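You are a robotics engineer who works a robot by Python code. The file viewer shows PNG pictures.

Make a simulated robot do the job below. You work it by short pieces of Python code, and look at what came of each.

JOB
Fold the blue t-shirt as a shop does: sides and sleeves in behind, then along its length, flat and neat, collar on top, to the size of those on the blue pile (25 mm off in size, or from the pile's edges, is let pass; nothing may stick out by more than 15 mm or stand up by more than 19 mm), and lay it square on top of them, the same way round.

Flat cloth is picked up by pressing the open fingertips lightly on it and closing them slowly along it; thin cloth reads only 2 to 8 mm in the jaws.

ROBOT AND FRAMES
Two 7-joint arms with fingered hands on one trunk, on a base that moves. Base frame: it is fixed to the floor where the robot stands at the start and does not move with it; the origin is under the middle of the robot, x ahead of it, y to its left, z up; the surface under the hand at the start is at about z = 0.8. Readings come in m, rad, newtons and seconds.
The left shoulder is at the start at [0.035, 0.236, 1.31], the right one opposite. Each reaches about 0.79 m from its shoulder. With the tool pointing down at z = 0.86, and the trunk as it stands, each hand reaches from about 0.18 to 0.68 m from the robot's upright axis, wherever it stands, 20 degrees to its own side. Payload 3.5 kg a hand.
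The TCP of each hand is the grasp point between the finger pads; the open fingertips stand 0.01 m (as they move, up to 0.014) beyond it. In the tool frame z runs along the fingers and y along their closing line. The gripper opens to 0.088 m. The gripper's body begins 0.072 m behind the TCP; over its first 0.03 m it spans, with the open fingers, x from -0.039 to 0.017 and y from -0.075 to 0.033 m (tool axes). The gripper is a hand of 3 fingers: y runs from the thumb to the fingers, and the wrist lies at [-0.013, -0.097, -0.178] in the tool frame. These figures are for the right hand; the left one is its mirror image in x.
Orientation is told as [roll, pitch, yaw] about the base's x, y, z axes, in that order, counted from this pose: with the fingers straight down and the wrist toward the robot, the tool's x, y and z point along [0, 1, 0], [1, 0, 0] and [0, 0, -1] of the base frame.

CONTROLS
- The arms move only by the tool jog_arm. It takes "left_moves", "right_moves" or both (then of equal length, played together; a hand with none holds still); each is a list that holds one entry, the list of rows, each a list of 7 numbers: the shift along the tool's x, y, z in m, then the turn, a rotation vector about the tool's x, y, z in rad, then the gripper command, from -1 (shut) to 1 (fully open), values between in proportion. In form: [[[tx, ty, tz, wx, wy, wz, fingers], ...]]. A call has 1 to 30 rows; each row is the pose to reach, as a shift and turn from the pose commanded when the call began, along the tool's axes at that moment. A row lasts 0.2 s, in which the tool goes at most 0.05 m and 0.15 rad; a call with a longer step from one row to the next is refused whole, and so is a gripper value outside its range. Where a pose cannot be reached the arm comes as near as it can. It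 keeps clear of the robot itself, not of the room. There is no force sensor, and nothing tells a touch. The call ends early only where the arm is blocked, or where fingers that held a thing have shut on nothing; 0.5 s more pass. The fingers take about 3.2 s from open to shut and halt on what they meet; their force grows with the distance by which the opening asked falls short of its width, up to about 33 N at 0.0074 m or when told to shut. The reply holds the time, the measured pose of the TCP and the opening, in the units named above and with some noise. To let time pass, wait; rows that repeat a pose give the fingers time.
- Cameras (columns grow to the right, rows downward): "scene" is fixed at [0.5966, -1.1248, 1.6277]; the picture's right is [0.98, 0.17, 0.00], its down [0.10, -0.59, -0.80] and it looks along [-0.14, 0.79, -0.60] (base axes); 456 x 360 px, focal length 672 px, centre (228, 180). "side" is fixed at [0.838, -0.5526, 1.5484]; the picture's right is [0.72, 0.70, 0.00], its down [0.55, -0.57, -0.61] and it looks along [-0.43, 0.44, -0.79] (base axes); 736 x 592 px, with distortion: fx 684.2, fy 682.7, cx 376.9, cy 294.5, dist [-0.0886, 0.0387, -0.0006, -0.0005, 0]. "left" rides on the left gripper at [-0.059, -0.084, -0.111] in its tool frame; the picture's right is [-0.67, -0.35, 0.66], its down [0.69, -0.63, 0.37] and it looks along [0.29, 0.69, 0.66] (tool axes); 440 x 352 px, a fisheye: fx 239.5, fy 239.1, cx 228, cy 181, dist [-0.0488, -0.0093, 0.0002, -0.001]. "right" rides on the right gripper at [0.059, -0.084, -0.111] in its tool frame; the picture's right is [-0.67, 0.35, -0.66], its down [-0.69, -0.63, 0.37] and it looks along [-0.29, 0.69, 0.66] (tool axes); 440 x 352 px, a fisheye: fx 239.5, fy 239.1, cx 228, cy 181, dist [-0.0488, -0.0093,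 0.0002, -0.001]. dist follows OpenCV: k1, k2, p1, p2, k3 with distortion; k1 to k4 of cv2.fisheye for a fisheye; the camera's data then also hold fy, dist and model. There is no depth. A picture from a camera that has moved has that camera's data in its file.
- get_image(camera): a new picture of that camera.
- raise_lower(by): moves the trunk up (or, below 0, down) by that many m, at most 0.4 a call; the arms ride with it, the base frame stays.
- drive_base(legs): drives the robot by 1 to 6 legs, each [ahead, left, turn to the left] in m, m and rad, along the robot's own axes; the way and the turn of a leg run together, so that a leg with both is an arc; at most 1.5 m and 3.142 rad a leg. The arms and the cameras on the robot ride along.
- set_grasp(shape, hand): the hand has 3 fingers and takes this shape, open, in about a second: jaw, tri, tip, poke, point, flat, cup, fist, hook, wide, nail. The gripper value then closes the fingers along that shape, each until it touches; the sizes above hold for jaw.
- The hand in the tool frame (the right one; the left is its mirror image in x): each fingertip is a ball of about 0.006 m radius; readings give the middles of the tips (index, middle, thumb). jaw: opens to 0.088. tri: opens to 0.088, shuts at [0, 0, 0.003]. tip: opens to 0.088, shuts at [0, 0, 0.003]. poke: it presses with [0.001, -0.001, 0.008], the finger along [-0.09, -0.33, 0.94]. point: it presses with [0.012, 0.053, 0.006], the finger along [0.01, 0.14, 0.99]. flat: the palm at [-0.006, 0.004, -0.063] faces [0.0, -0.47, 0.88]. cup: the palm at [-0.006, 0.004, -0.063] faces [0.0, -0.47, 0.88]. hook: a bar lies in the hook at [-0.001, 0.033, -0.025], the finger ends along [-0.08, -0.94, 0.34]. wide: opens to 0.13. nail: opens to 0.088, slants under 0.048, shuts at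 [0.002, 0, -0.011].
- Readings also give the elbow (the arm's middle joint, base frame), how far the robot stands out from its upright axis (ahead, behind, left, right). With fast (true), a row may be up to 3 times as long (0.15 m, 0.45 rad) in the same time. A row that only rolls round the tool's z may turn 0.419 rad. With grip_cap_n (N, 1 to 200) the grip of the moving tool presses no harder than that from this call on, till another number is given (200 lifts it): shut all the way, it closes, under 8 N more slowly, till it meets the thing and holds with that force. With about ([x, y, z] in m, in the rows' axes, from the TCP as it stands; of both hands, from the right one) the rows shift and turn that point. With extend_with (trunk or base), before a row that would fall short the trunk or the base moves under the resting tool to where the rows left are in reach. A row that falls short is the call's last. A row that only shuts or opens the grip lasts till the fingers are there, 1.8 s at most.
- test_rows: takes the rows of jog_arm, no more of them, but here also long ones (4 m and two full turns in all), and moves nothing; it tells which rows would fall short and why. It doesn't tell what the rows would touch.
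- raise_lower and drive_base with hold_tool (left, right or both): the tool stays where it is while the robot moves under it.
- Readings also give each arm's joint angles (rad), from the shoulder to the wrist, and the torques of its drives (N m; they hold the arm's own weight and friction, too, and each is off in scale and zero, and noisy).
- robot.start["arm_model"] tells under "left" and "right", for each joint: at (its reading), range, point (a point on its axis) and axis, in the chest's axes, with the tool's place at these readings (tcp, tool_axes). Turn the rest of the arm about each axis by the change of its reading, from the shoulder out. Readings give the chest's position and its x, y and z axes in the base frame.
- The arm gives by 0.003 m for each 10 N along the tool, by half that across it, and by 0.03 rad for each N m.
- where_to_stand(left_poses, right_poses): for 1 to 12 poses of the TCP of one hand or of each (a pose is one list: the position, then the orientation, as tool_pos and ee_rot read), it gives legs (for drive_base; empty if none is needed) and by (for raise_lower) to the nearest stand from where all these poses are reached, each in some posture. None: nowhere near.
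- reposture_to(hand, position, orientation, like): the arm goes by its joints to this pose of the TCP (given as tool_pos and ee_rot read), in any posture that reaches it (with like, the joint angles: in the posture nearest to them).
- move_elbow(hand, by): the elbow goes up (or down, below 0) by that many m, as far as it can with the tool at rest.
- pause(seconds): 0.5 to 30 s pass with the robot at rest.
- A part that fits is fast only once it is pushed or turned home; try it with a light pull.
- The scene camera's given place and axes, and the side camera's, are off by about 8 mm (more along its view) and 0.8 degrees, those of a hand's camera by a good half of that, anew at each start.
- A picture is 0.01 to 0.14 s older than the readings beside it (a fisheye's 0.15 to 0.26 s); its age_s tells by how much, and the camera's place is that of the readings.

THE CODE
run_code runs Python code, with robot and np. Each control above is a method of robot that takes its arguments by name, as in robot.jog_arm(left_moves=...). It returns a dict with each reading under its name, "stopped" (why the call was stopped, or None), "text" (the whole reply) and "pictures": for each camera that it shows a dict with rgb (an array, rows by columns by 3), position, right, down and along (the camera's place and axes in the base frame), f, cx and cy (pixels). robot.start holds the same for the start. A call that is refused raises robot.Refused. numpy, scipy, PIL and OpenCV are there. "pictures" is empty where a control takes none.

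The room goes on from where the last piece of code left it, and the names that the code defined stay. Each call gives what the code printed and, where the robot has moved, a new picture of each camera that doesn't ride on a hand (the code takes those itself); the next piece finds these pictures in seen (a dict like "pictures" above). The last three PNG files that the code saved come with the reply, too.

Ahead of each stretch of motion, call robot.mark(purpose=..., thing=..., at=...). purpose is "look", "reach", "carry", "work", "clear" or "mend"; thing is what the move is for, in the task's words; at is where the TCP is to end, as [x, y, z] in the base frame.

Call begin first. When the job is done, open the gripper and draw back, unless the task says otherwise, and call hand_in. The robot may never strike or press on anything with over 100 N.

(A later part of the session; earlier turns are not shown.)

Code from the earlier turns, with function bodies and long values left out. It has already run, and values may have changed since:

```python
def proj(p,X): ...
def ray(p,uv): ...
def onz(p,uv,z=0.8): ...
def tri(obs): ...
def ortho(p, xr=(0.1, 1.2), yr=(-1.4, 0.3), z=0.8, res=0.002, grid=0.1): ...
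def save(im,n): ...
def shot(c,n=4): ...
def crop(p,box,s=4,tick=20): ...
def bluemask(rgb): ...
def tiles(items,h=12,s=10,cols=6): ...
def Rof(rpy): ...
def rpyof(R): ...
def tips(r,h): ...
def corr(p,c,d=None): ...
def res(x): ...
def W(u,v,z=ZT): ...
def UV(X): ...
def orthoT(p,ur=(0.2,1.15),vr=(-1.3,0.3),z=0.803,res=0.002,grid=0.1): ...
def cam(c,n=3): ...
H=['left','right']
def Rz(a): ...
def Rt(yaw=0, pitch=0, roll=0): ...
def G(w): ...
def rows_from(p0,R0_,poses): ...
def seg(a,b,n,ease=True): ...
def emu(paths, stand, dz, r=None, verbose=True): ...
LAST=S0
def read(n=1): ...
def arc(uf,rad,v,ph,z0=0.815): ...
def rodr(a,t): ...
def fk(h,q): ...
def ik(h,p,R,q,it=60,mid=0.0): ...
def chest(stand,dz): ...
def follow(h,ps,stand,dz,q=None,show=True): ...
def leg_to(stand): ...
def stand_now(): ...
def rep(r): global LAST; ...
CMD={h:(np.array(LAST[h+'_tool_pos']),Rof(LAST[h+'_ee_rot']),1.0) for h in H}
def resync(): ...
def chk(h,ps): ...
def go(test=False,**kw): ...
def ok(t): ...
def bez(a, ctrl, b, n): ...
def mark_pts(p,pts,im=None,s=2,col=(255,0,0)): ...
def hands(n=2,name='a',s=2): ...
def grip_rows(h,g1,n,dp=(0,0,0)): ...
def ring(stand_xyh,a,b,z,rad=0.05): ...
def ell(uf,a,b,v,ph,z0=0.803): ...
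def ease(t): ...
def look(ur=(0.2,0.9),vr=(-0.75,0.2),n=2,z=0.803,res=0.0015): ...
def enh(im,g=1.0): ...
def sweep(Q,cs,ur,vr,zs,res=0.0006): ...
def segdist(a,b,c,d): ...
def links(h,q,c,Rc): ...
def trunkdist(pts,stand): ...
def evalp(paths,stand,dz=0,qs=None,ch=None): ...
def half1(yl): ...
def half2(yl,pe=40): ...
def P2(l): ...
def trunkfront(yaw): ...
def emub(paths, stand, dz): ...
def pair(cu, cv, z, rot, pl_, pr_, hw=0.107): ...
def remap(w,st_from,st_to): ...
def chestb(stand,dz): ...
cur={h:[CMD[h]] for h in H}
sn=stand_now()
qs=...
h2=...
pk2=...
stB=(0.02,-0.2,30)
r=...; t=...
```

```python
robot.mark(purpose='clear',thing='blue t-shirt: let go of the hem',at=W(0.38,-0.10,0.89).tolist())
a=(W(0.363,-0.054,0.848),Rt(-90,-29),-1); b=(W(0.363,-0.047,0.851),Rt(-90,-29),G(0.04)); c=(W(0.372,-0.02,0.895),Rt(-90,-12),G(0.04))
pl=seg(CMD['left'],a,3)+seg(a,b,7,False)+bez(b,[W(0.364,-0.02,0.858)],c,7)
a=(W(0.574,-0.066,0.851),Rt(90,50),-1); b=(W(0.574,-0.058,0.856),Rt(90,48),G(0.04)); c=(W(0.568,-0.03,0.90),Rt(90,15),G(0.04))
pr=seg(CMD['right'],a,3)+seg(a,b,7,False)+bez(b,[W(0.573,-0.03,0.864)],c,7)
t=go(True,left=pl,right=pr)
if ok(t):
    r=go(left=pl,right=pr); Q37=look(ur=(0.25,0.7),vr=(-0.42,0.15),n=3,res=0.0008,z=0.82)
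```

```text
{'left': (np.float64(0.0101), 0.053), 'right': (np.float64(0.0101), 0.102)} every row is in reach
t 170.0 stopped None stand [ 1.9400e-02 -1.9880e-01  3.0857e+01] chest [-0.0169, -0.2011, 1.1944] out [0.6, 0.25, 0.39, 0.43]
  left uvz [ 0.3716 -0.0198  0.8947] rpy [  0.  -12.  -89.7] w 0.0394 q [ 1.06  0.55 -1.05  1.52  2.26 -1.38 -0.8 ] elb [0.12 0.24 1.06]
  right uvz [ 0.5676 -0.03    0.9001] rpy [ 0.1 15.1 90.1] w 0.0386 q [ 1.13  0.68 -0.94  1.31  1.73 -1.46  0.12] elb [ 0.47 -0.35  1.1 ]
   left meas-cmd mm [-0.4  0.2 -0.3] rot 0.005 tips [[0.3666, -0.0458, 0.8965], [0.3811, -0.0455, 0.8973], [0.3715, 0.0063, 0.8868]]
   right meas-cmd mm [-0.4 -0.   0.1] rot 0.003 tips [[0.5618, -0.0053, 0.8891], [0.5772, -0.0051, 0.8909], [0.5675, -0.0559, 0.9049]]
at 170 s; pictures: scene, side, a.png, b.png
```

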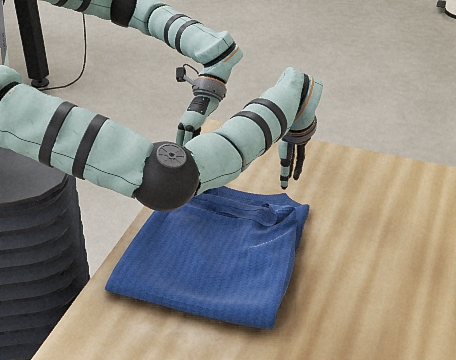

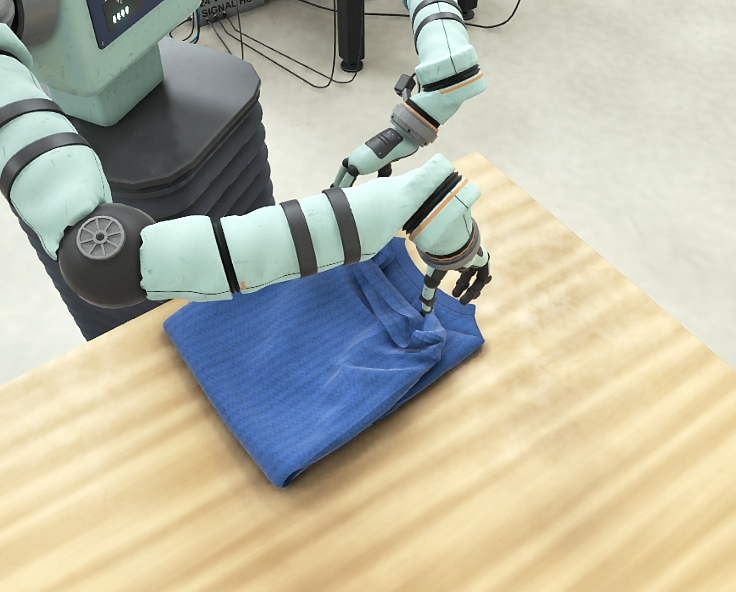

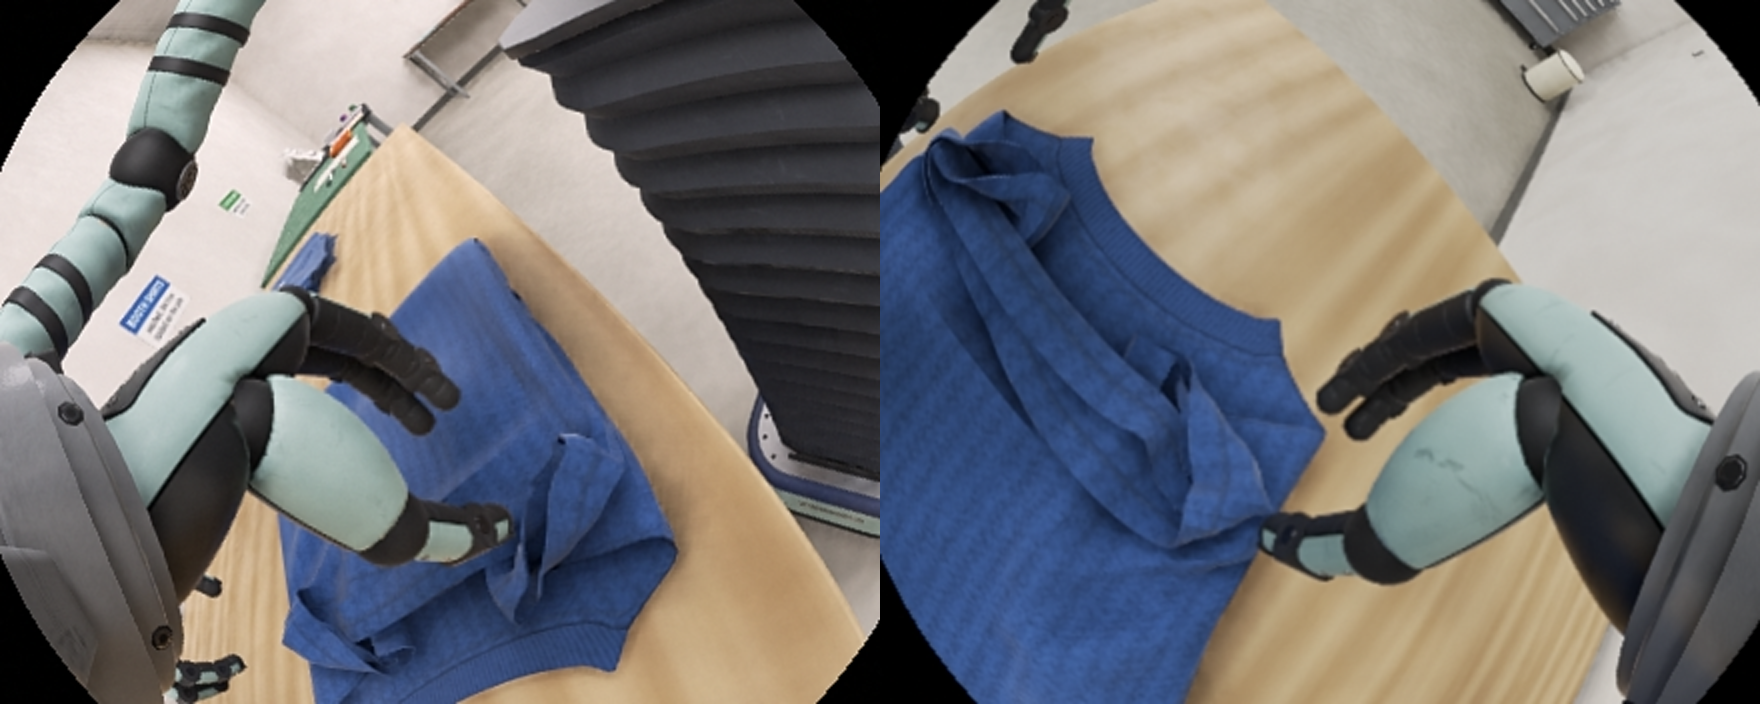

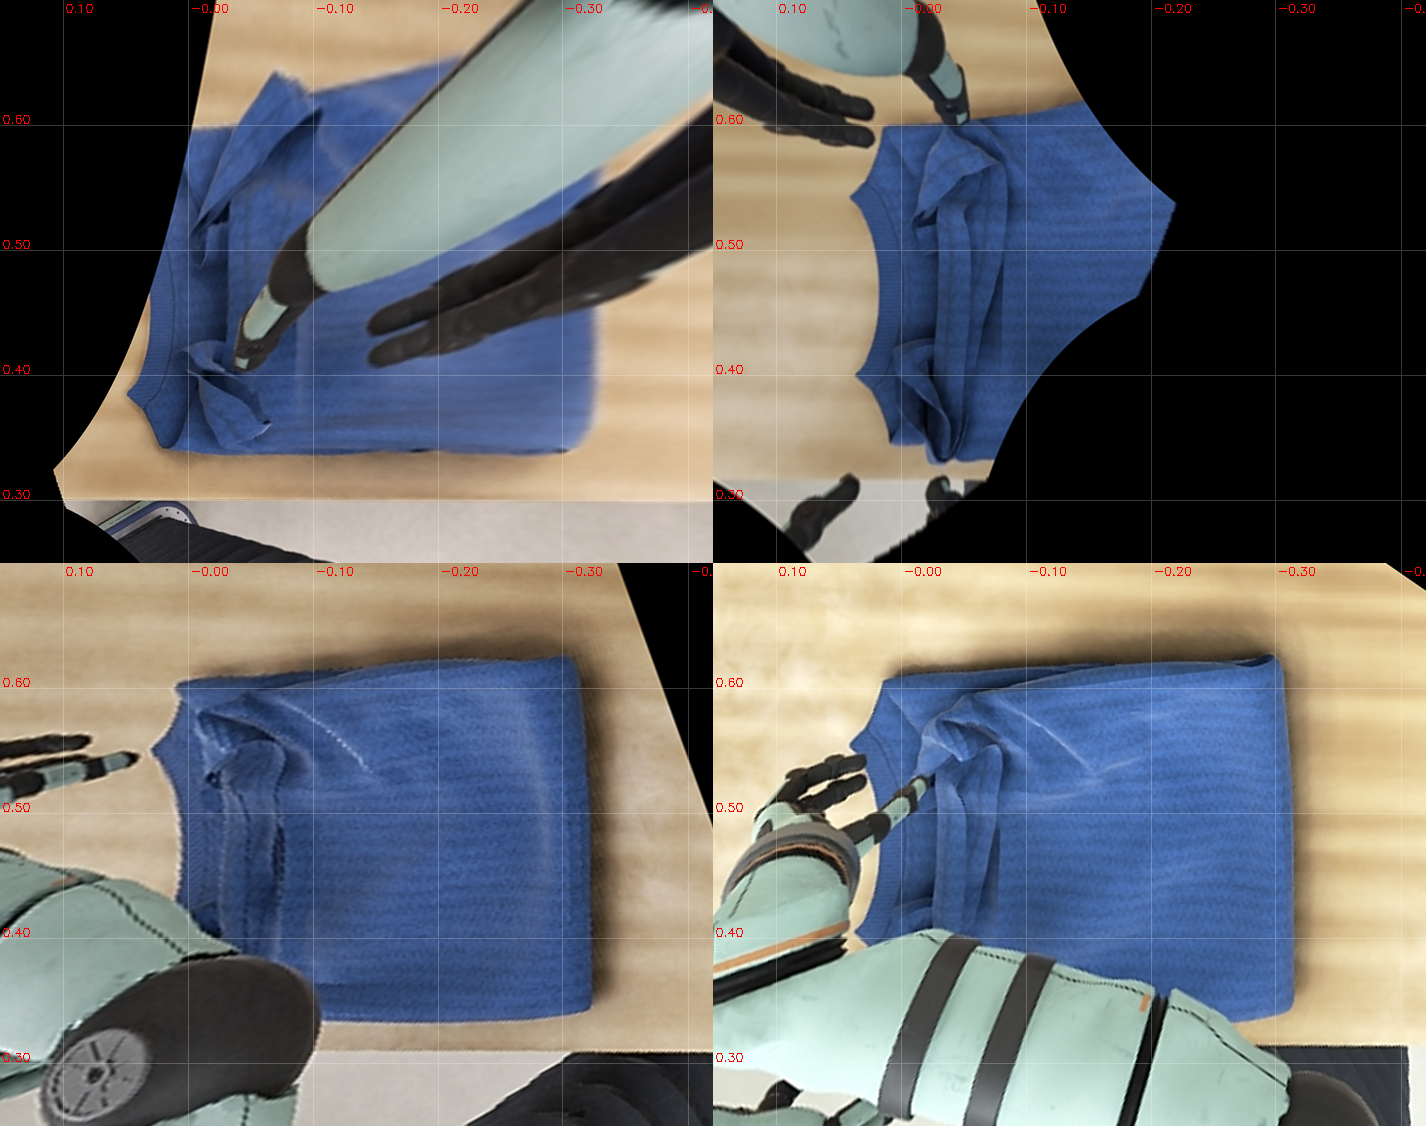

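```python
robot.mark(purpose='work',thing='blue t-shirt: smooth the hem out flat',at=W(0.39,0.03,0.83).tolist())
g=G(0.004)
a=(W(0.392,-0.103,0.8345),Rt(-90,18),g); b=(W(0.385,0.028,0.8295),Rt(-90,18),g)
pl=bez(CMD['left'],[W(0.385,-0.09,0.90),W(0.392,-0.115,0.87)],a,11)+seg(a,b,15,False)
a=(W(0.545,-0.105,0.833),Rt(90,-12),g); b=(W(0.553,0.028,0.828),Rt(90,-12),g)
pr=bez(CMD['right'],[W(0.55,-0.09,0.90),W(0.545,-0.117,0.87)],a,11)+seg(a,b,15,False)
t=go(True,left=pl,right=pr)
if ok(t):
    r=go(left=pl,right=pr); Q38=look(ur=(0.25,0.7),vr=(-0.42,0.15),n=3,res=0.0008,z=0.82)
```

```text
{'left': (np.float64(0.0144), 0.059), 'right': (np.float64(0.0139), 0.053)} every row is in reach
t 176.3 stopped None stand [ 1.9400e-02 -1.9880e-01  3.0857e+01] chest [-0.0169, -0.201, 1.1944] out [0.61, 0.25, 0.35, 0.42]
  left uvz [0.3846 0.0283 0.8293] rpy [  0.2  18.  -90. ] w 0.0052 q [ 1.23  0.48 -1.33  1.44  1.9  -1.4  -0.58] elb [0.16 0.22 1.09]
  right uvz [0.553  0.0294 0.8282] rpy [  0.1 -12.   90. ] w 0.0049 q [ 0.84  0.53 -0.75  1.23  1.57 -0.89 -0.39] elb [ 0.43 -0.36  1.02]
   left meas-cmd mm [-0.4  0.3 -0.2] rot 0.004 tips [[0.3798, 0.022, 0.8235], [0.3937, 0.0221, 0.8245], [0.384, 0.0373, 0.83]]
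   right meas-cmd mm [-0.   1.4  0.2] rot 0.002 tips [[0.5483, 0.0375, 0.8277], [0.5622, 0.0381, 0.8267], [0.5534, 0.0223, 0.8245]]
at 176 s; pictures: scene, side, a.png, b.png
```

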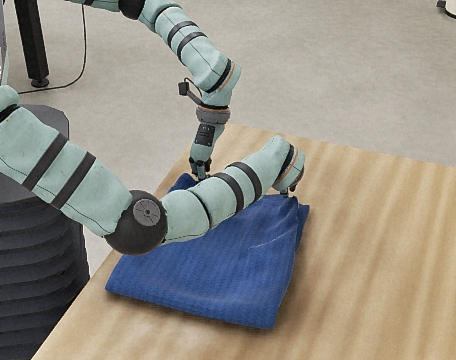

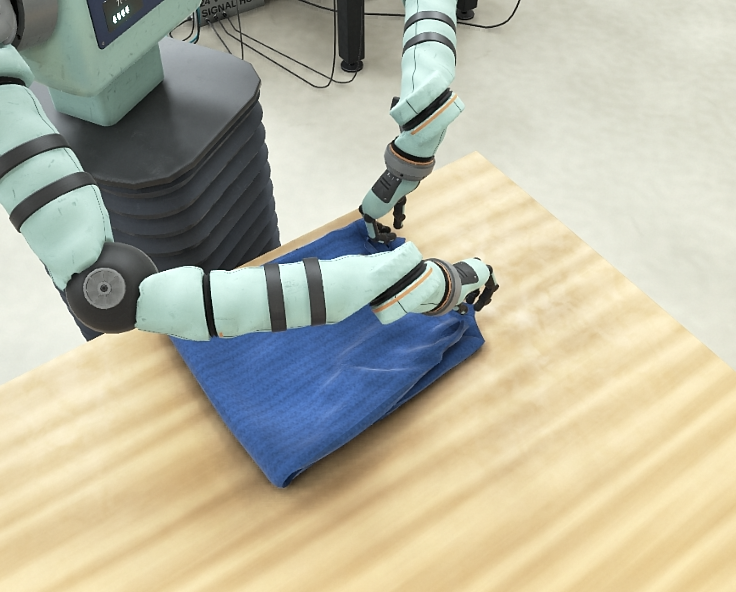

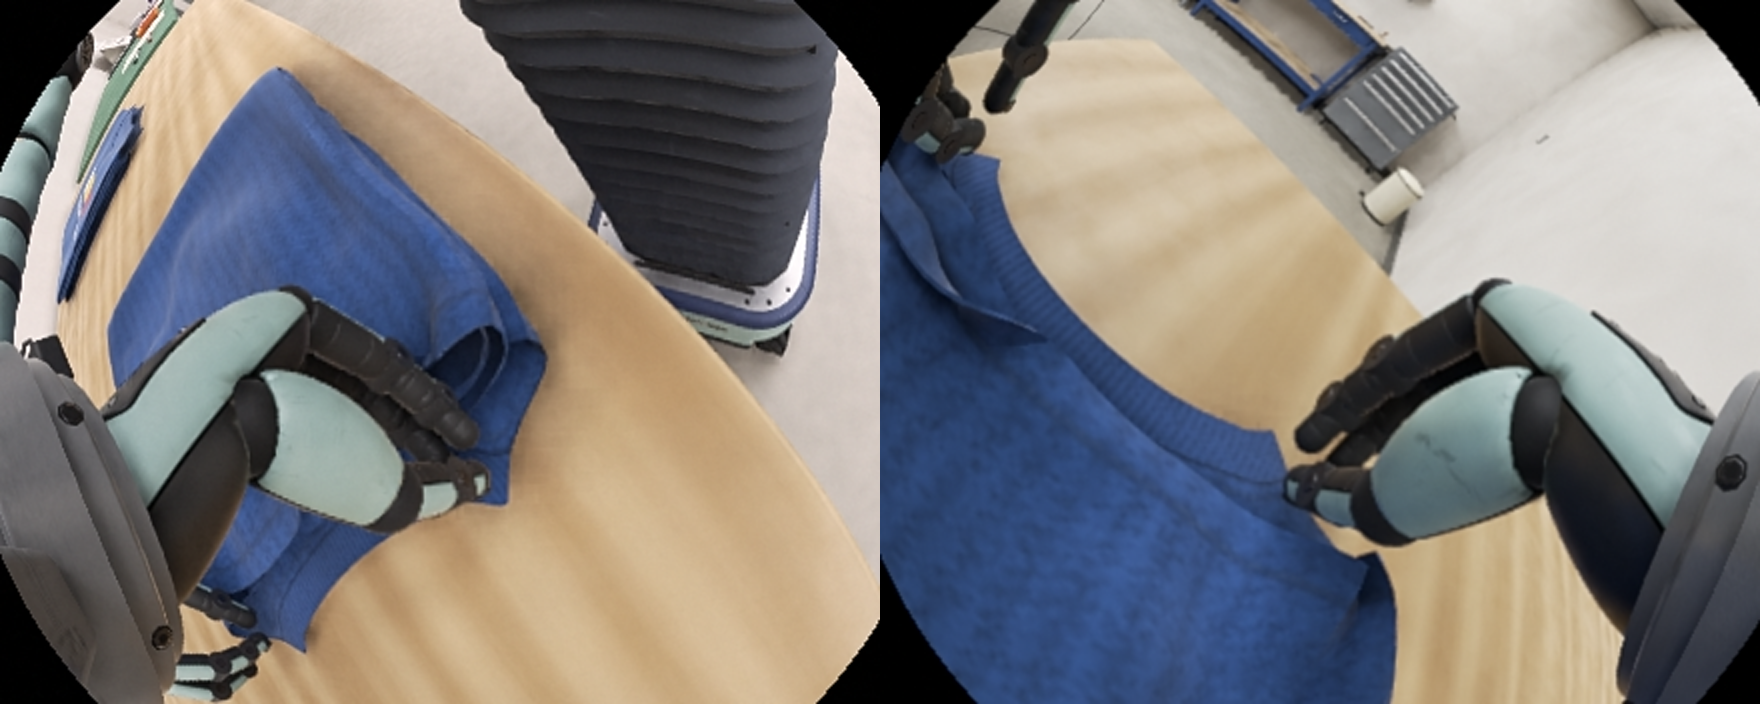

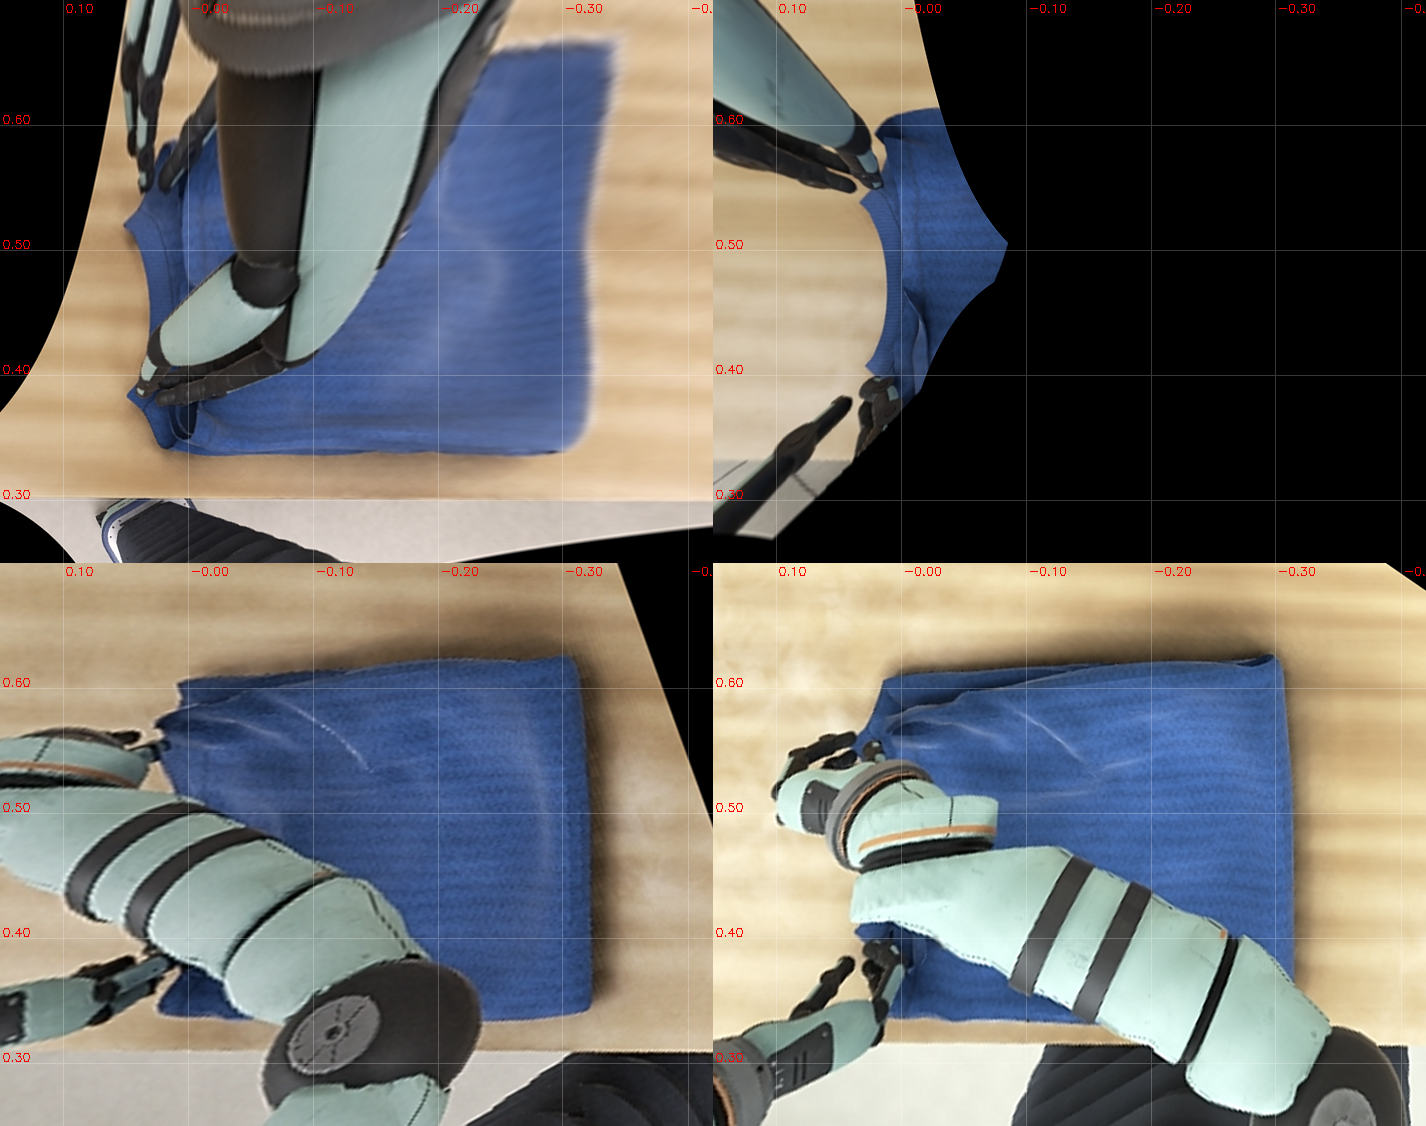

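```python
robot.mark(purpose='reach',thing='folded blue t-shirt, both shoulder corners',at=W(0.365,-0.015,0.82).tolist())
pl=bez(CMD['left'],[W(0.383,0.04,0.885)],(W(0.367,-0.012,0.90),Rt(-90,0),G(0.07)),11)
pr=bez(CMD['right'],[W(0.555,0.04,0.885)],(W(0.568,-0.012,0.90),Rt(90,0),G(0.07)),11)
t=go(True,left=pl,right=pr)
if ok(t):
    r=go(left=pl,right=pr); Q39=look(ur=(0.28,0.66),vr=(-0.36,0.1),n=5,res=0.0006,z=0.82)
```

```text
{'left': (np.float64(0.0106), 0.036), 'right': (np.float64(0.0107), 0.024)} every row is in reach
t 179.0 stopped None stand [ 1.9400e-02 -1.9880e-01  3.0857e+01] chest [-0.0169, -0.201, 1.1944] out [0.62, 0.25, 0.38, 0.45]
  left uvz [ 0.3673 -0.011   0.8998] rpy [  0.3   0.1 -90.2] w 0.0693 q [ 1.19  0.58 -1.17  1.61  2.14 -1.36 -0.63] elb [0.14 0.24 1.1 ]
  right uvz [ 0.5686 -0.0105  0.9002] rpy [ 0.1  0.1 89.9] w 0.0693 q [ 1.    0.7  -0.81  1.39  1.66 -1.21 -0.04] elb [ 0.46 -0.37  1.07]
   left meas-cmd mm [ 0.3  1.  -0.2] rot 0.006 tips [[0.3624, -0.0514, 0.8969], [0.3781, -0.0522, 0.8967], [0.3675, 0.0311, 0.8979]]
   right meas-cmd mm [0.6 1.5 0.2] rot 0.003 tips [[0.5634, 0.0298, 0.8975], [0.5784, 0.0298, 0.8967], [0.5696, -0.0525, 0.8984]]
at 179 s; pictures: scene, side, a.png, b.png
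```

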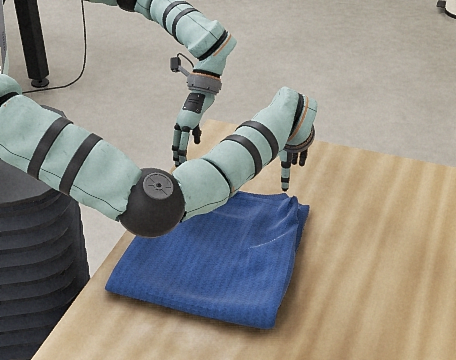

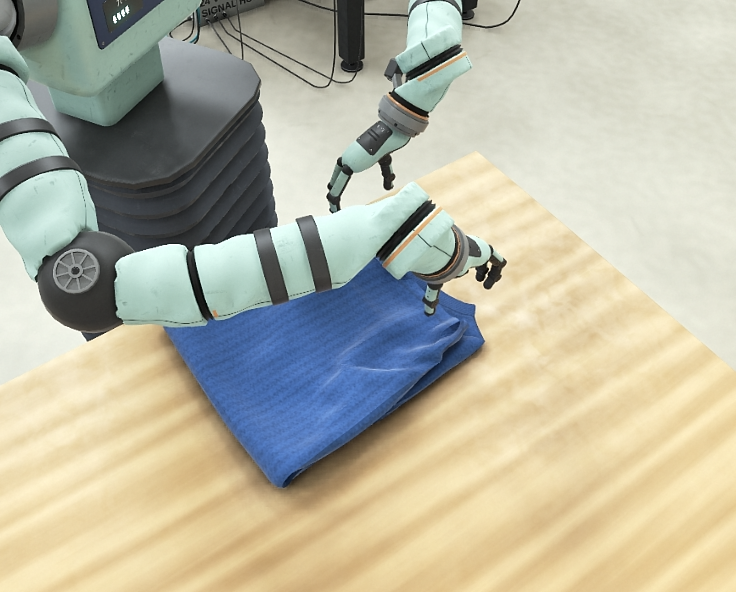

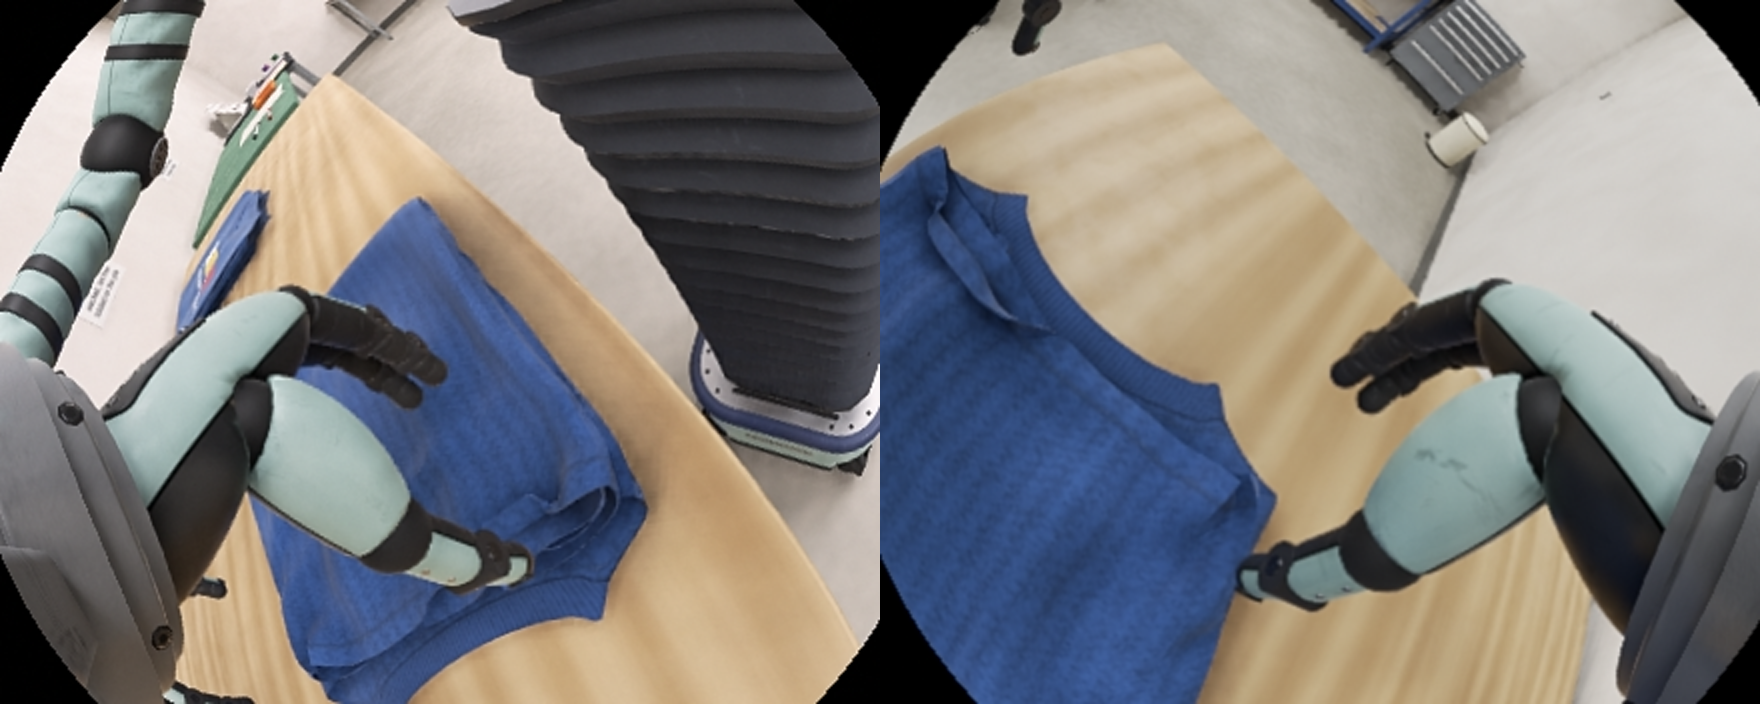

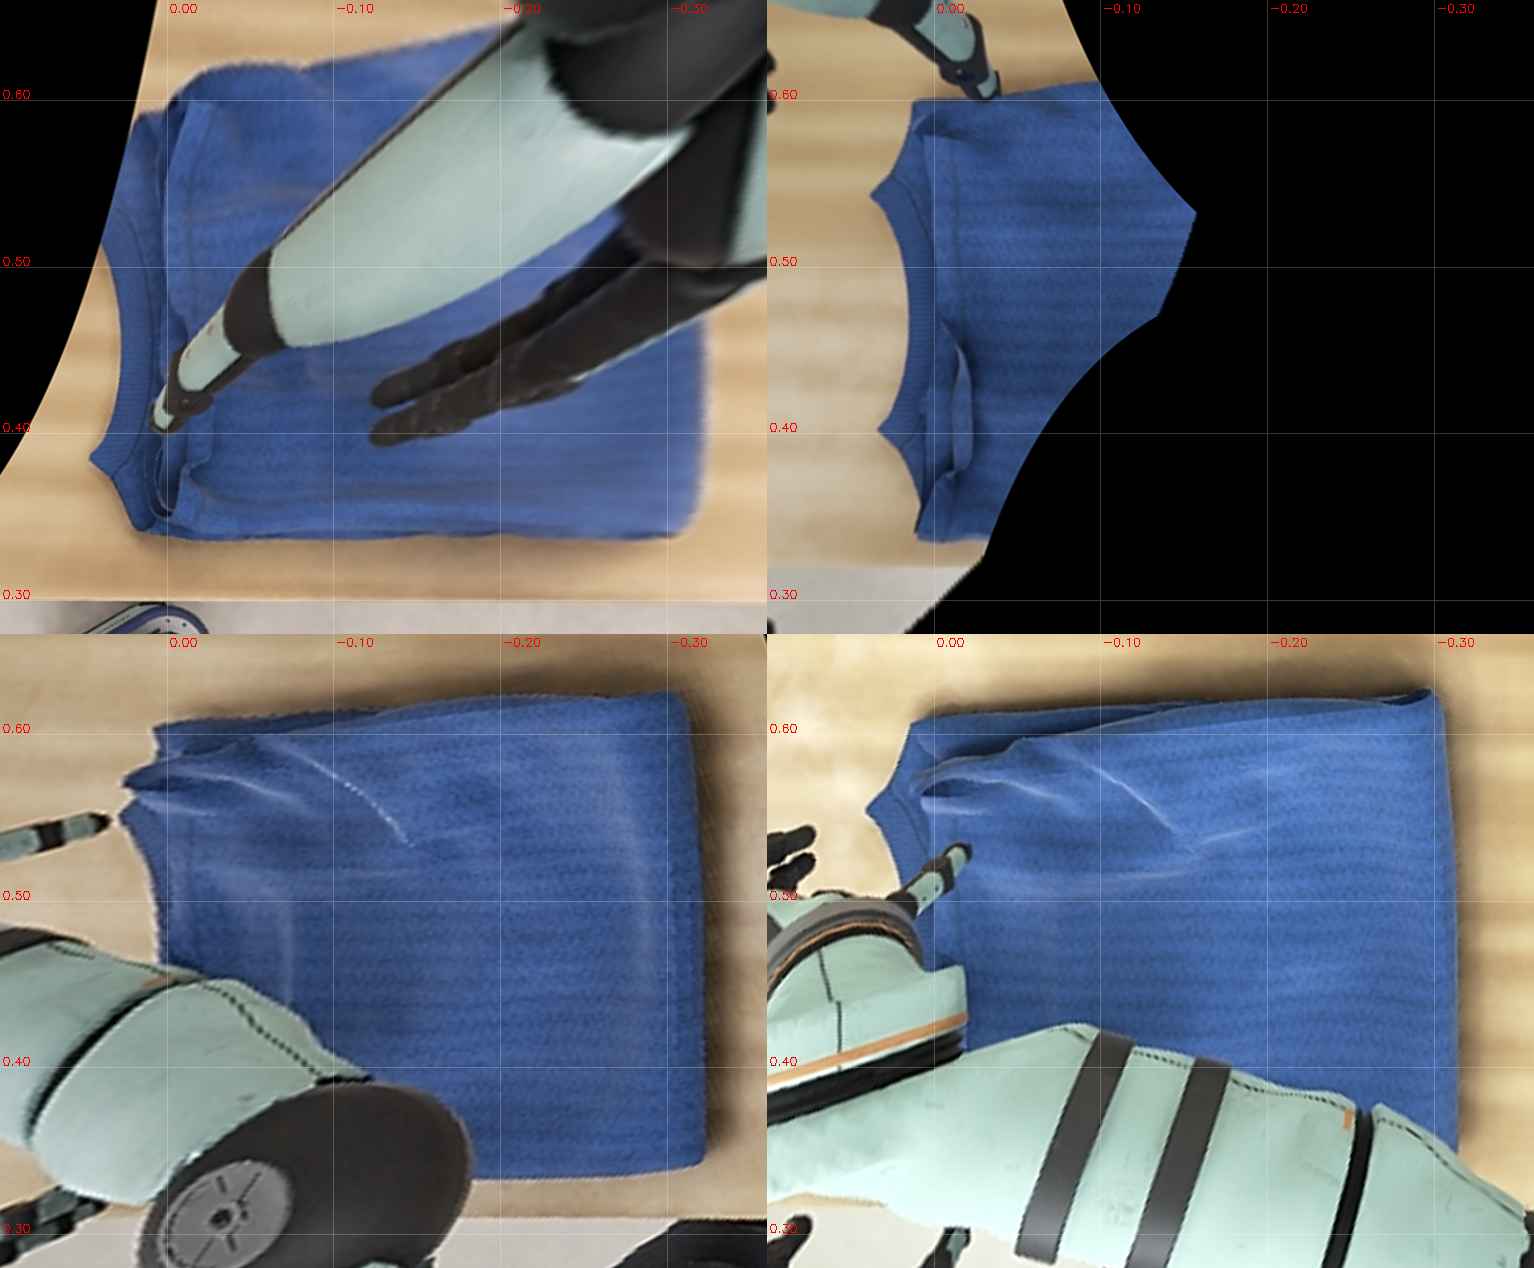

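```python
pl=seg(CMD['left'],(W(0.363,-0.0135,0.8125),Rt(-90,-5),G(0.06)),9)
pr=seg(CMD['right'],(W(0.565,-0.009,0.8125),Rt(90,5),G(0.06)),9)
t=go(True,left=pl,right=pr)
if ok(t):
    r=go(left=pl,right=pr); Q40=hands(3)
```

```text
{'left': (np.float64(0.0121), 0.012), 'right': (np.float64(0.0121), 0.012)} every row is in reach
t 181.3 stopped None stand [ 1.9400e-02 -1.9880e-01  3.0857e+01] chest [-0.0182, -0.2012, 1.1946] out [0.62, 0.25, 0.38, 0.42]
  left uvz [ 0.3627 -0.0128  0.8141] rpy [  0.1  -5.4 -90.1] w 0.0603 q [ 1.    0.49 -1.15  1.41  2.1  -1.31 -0.89] elb [0.12 0.22 1.04]
  right uvz [ 0.5653 -0.0077  0.8143] rpy [ 0.   5.1 90. ] w 0.0603 q [ 0.96  0.56 -0.87  1.16  1.56 -1.14 -0.17] elb [ 0.44 -0.34  1.04]
   left meas-cmd mm [-0.3  0.7  1.6] rot 0.007 tips [[0.3579, -0.0486, 0.8141], [0.3715, -0.049, 0.8145], [0.3626, 0.0228, 0.8084]]
   right meas-cmd mm [0.3 1.3 1.8] rot 0.002 tips [[0.56, 0.0276, 0.8069], [0.5746, 0.0285, 0.8082], [0.5664, -0.0449, 0.8163]]
at 181 s; pictures: scene, side, a.png
```

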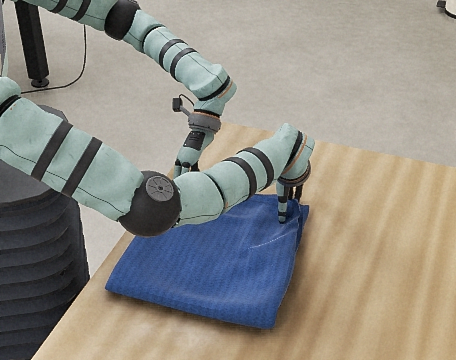

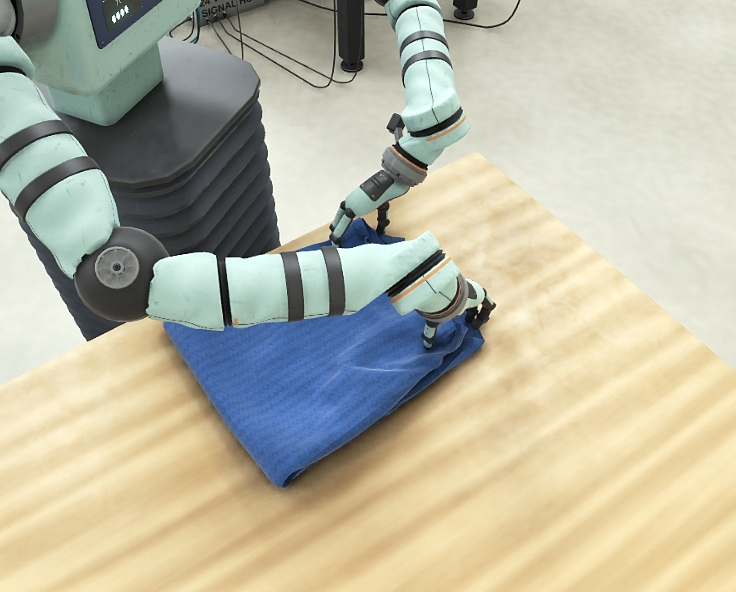

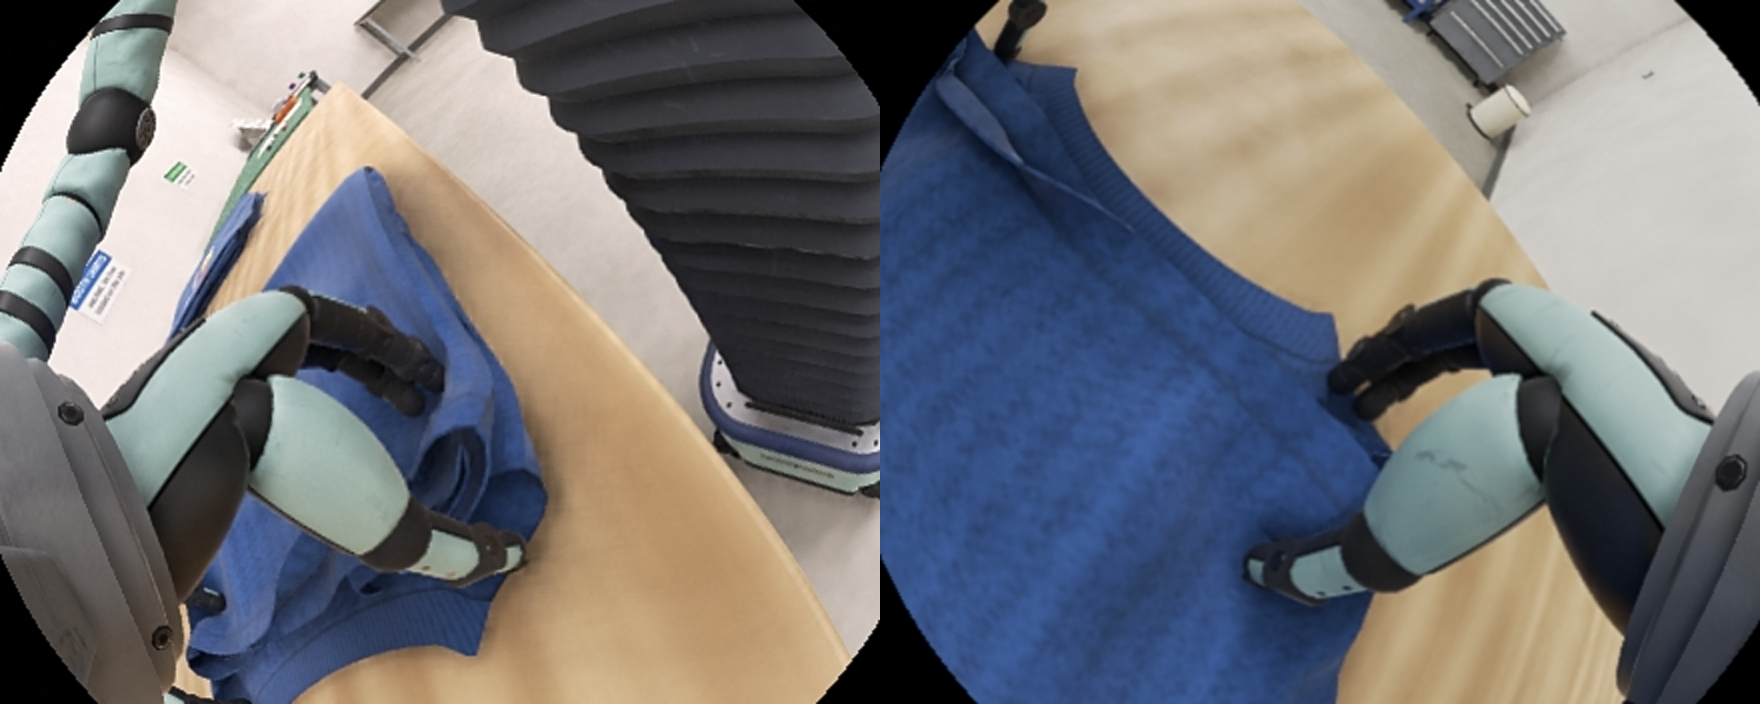

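```python
print({h:(UV(CMD[h][0]), CMD[h][2]) for h in CMD})
print(stand_now())
```

```text
{'left': (array([ 0.363 , -0.0135,  0.8125]), 0.36363636363636376), 'right': (array([ 0.565 , -0.009 ,  0.8125]), 0.36363636363636376)}
(np.float64(0.019416396982920546), np.float64(-0.19883099237342666), np.float64(30.857032452208145))
at 181 s; pictures: none, as the robot has not moved
```

```python
Q40=look(ur=(0.25,0.75),vr=(-0.4,0.15),z=0.81,res=0.001)
save(Q40['side']['rgb'],'c')
for h in H: print(h,UV(tips(LAST,h)).round(4))
```

```text
left [[ 0.3579 -0.0486  0.8141]
 [ 0.3715 -0.049   0.8145]
 [ 0.3626  0.0228  0.8084]]
right [[ 0.56    0.0276  0.8069]
 [ 0.5746  0.0285  0.8082]
 [ 0.5664 -0.0449  0.8163]]
at 181 s; pictures: a.png, b.png, c.png
```

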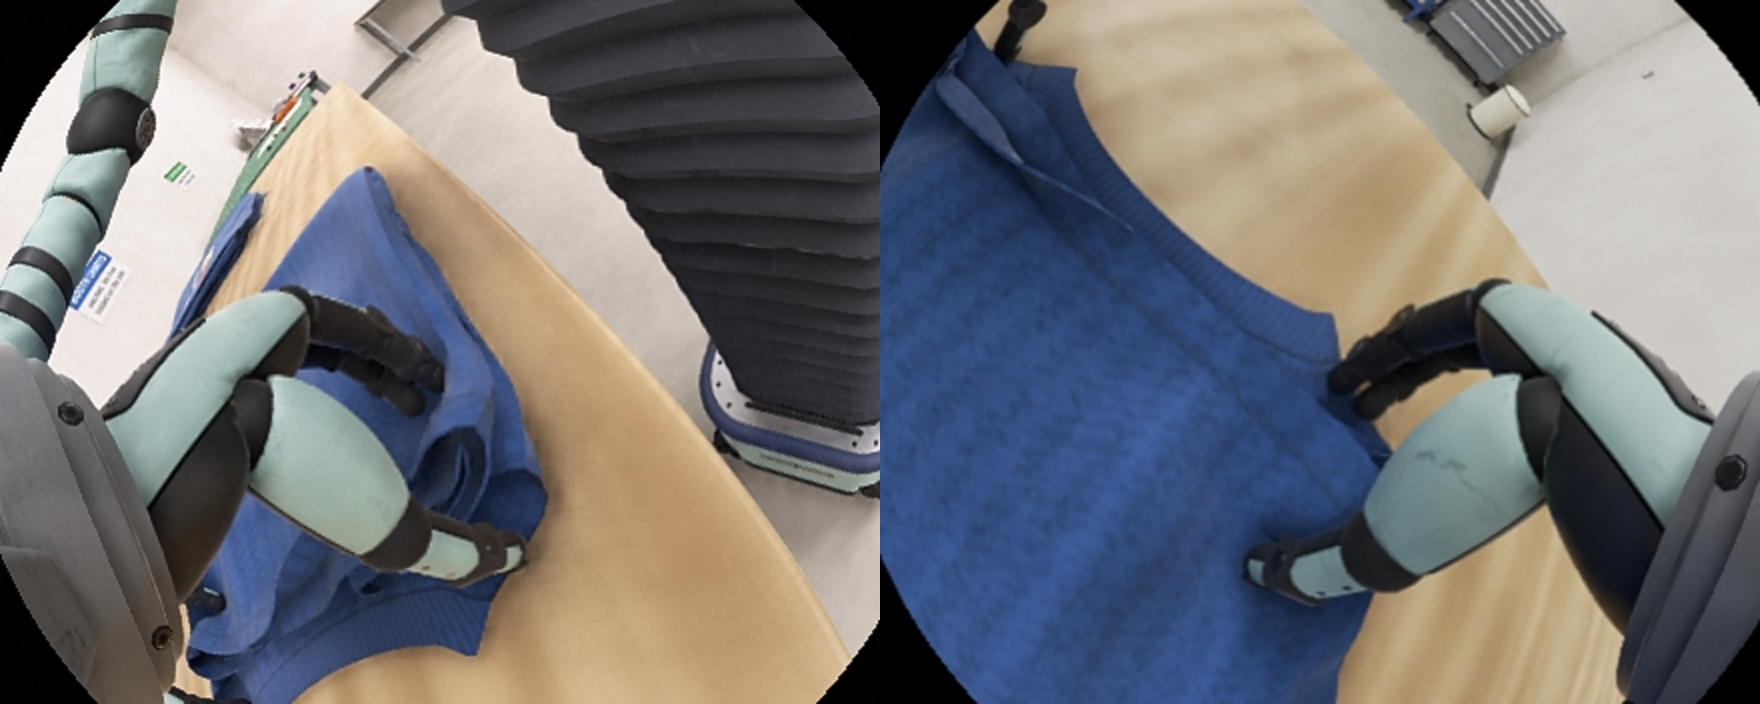

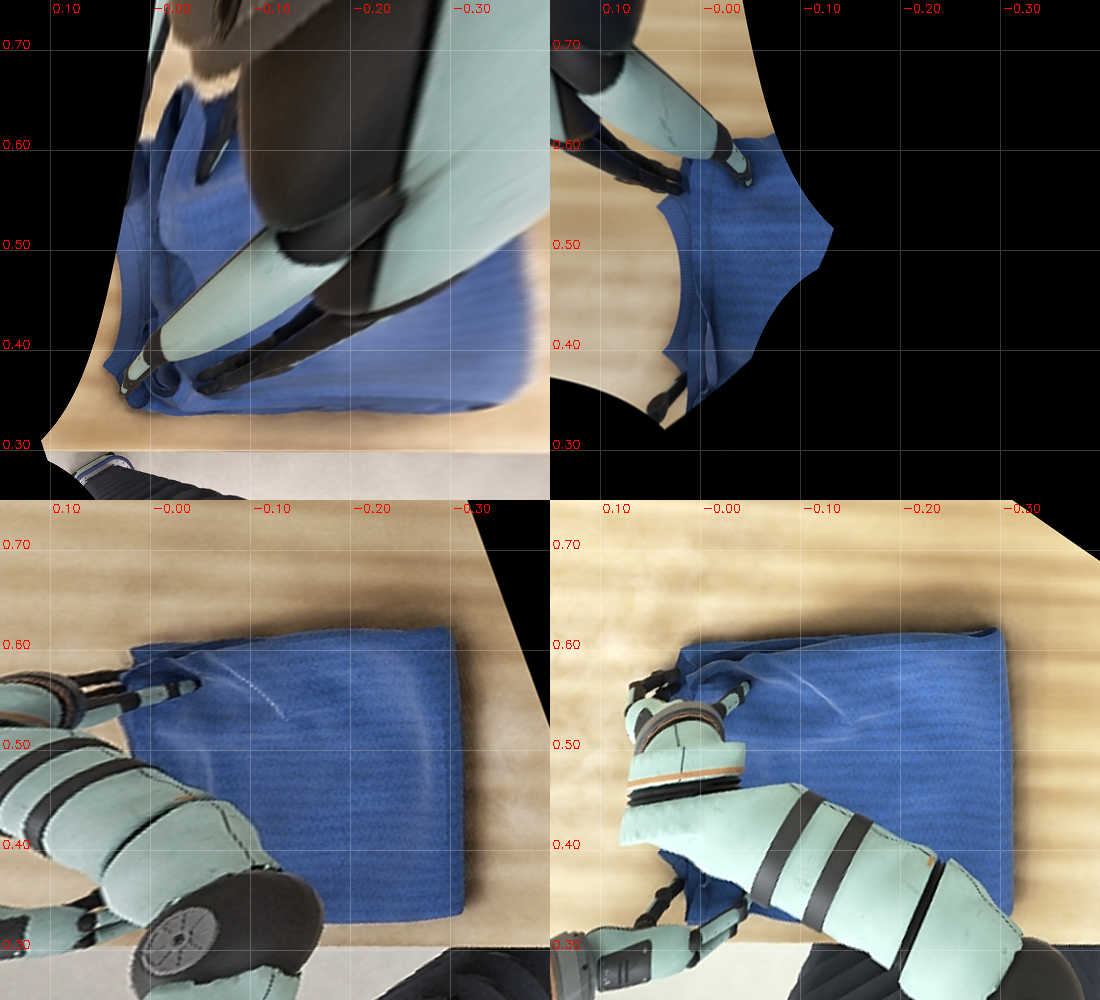

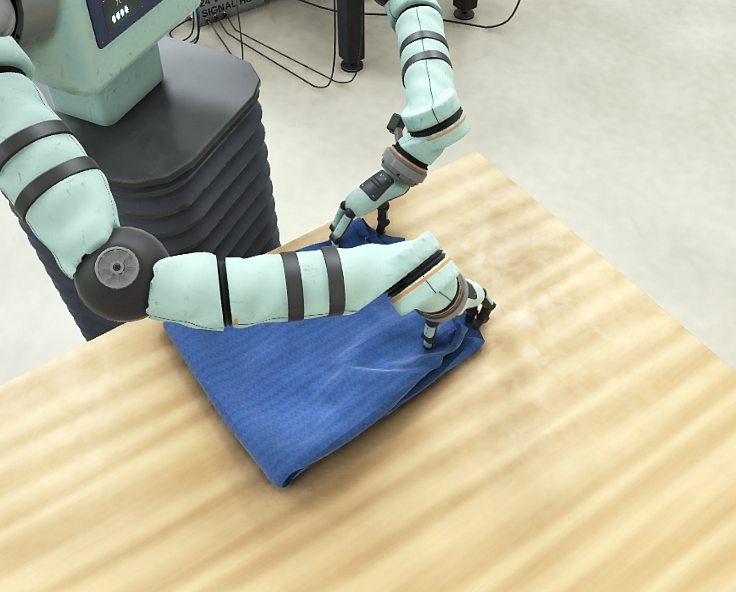

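```python
a=enh(crop(Q40['left'],(80,120,300,350),4)); save(a,'a')
b=enh(crop(Q40['right'],(130,110,310,340),4)); save(b,'b')
c=crop(Q40['side'],(300,180,520,380),4); save(c,'c')
```

```text
at 181 s; pictures: a.png, b.png, c.png
```

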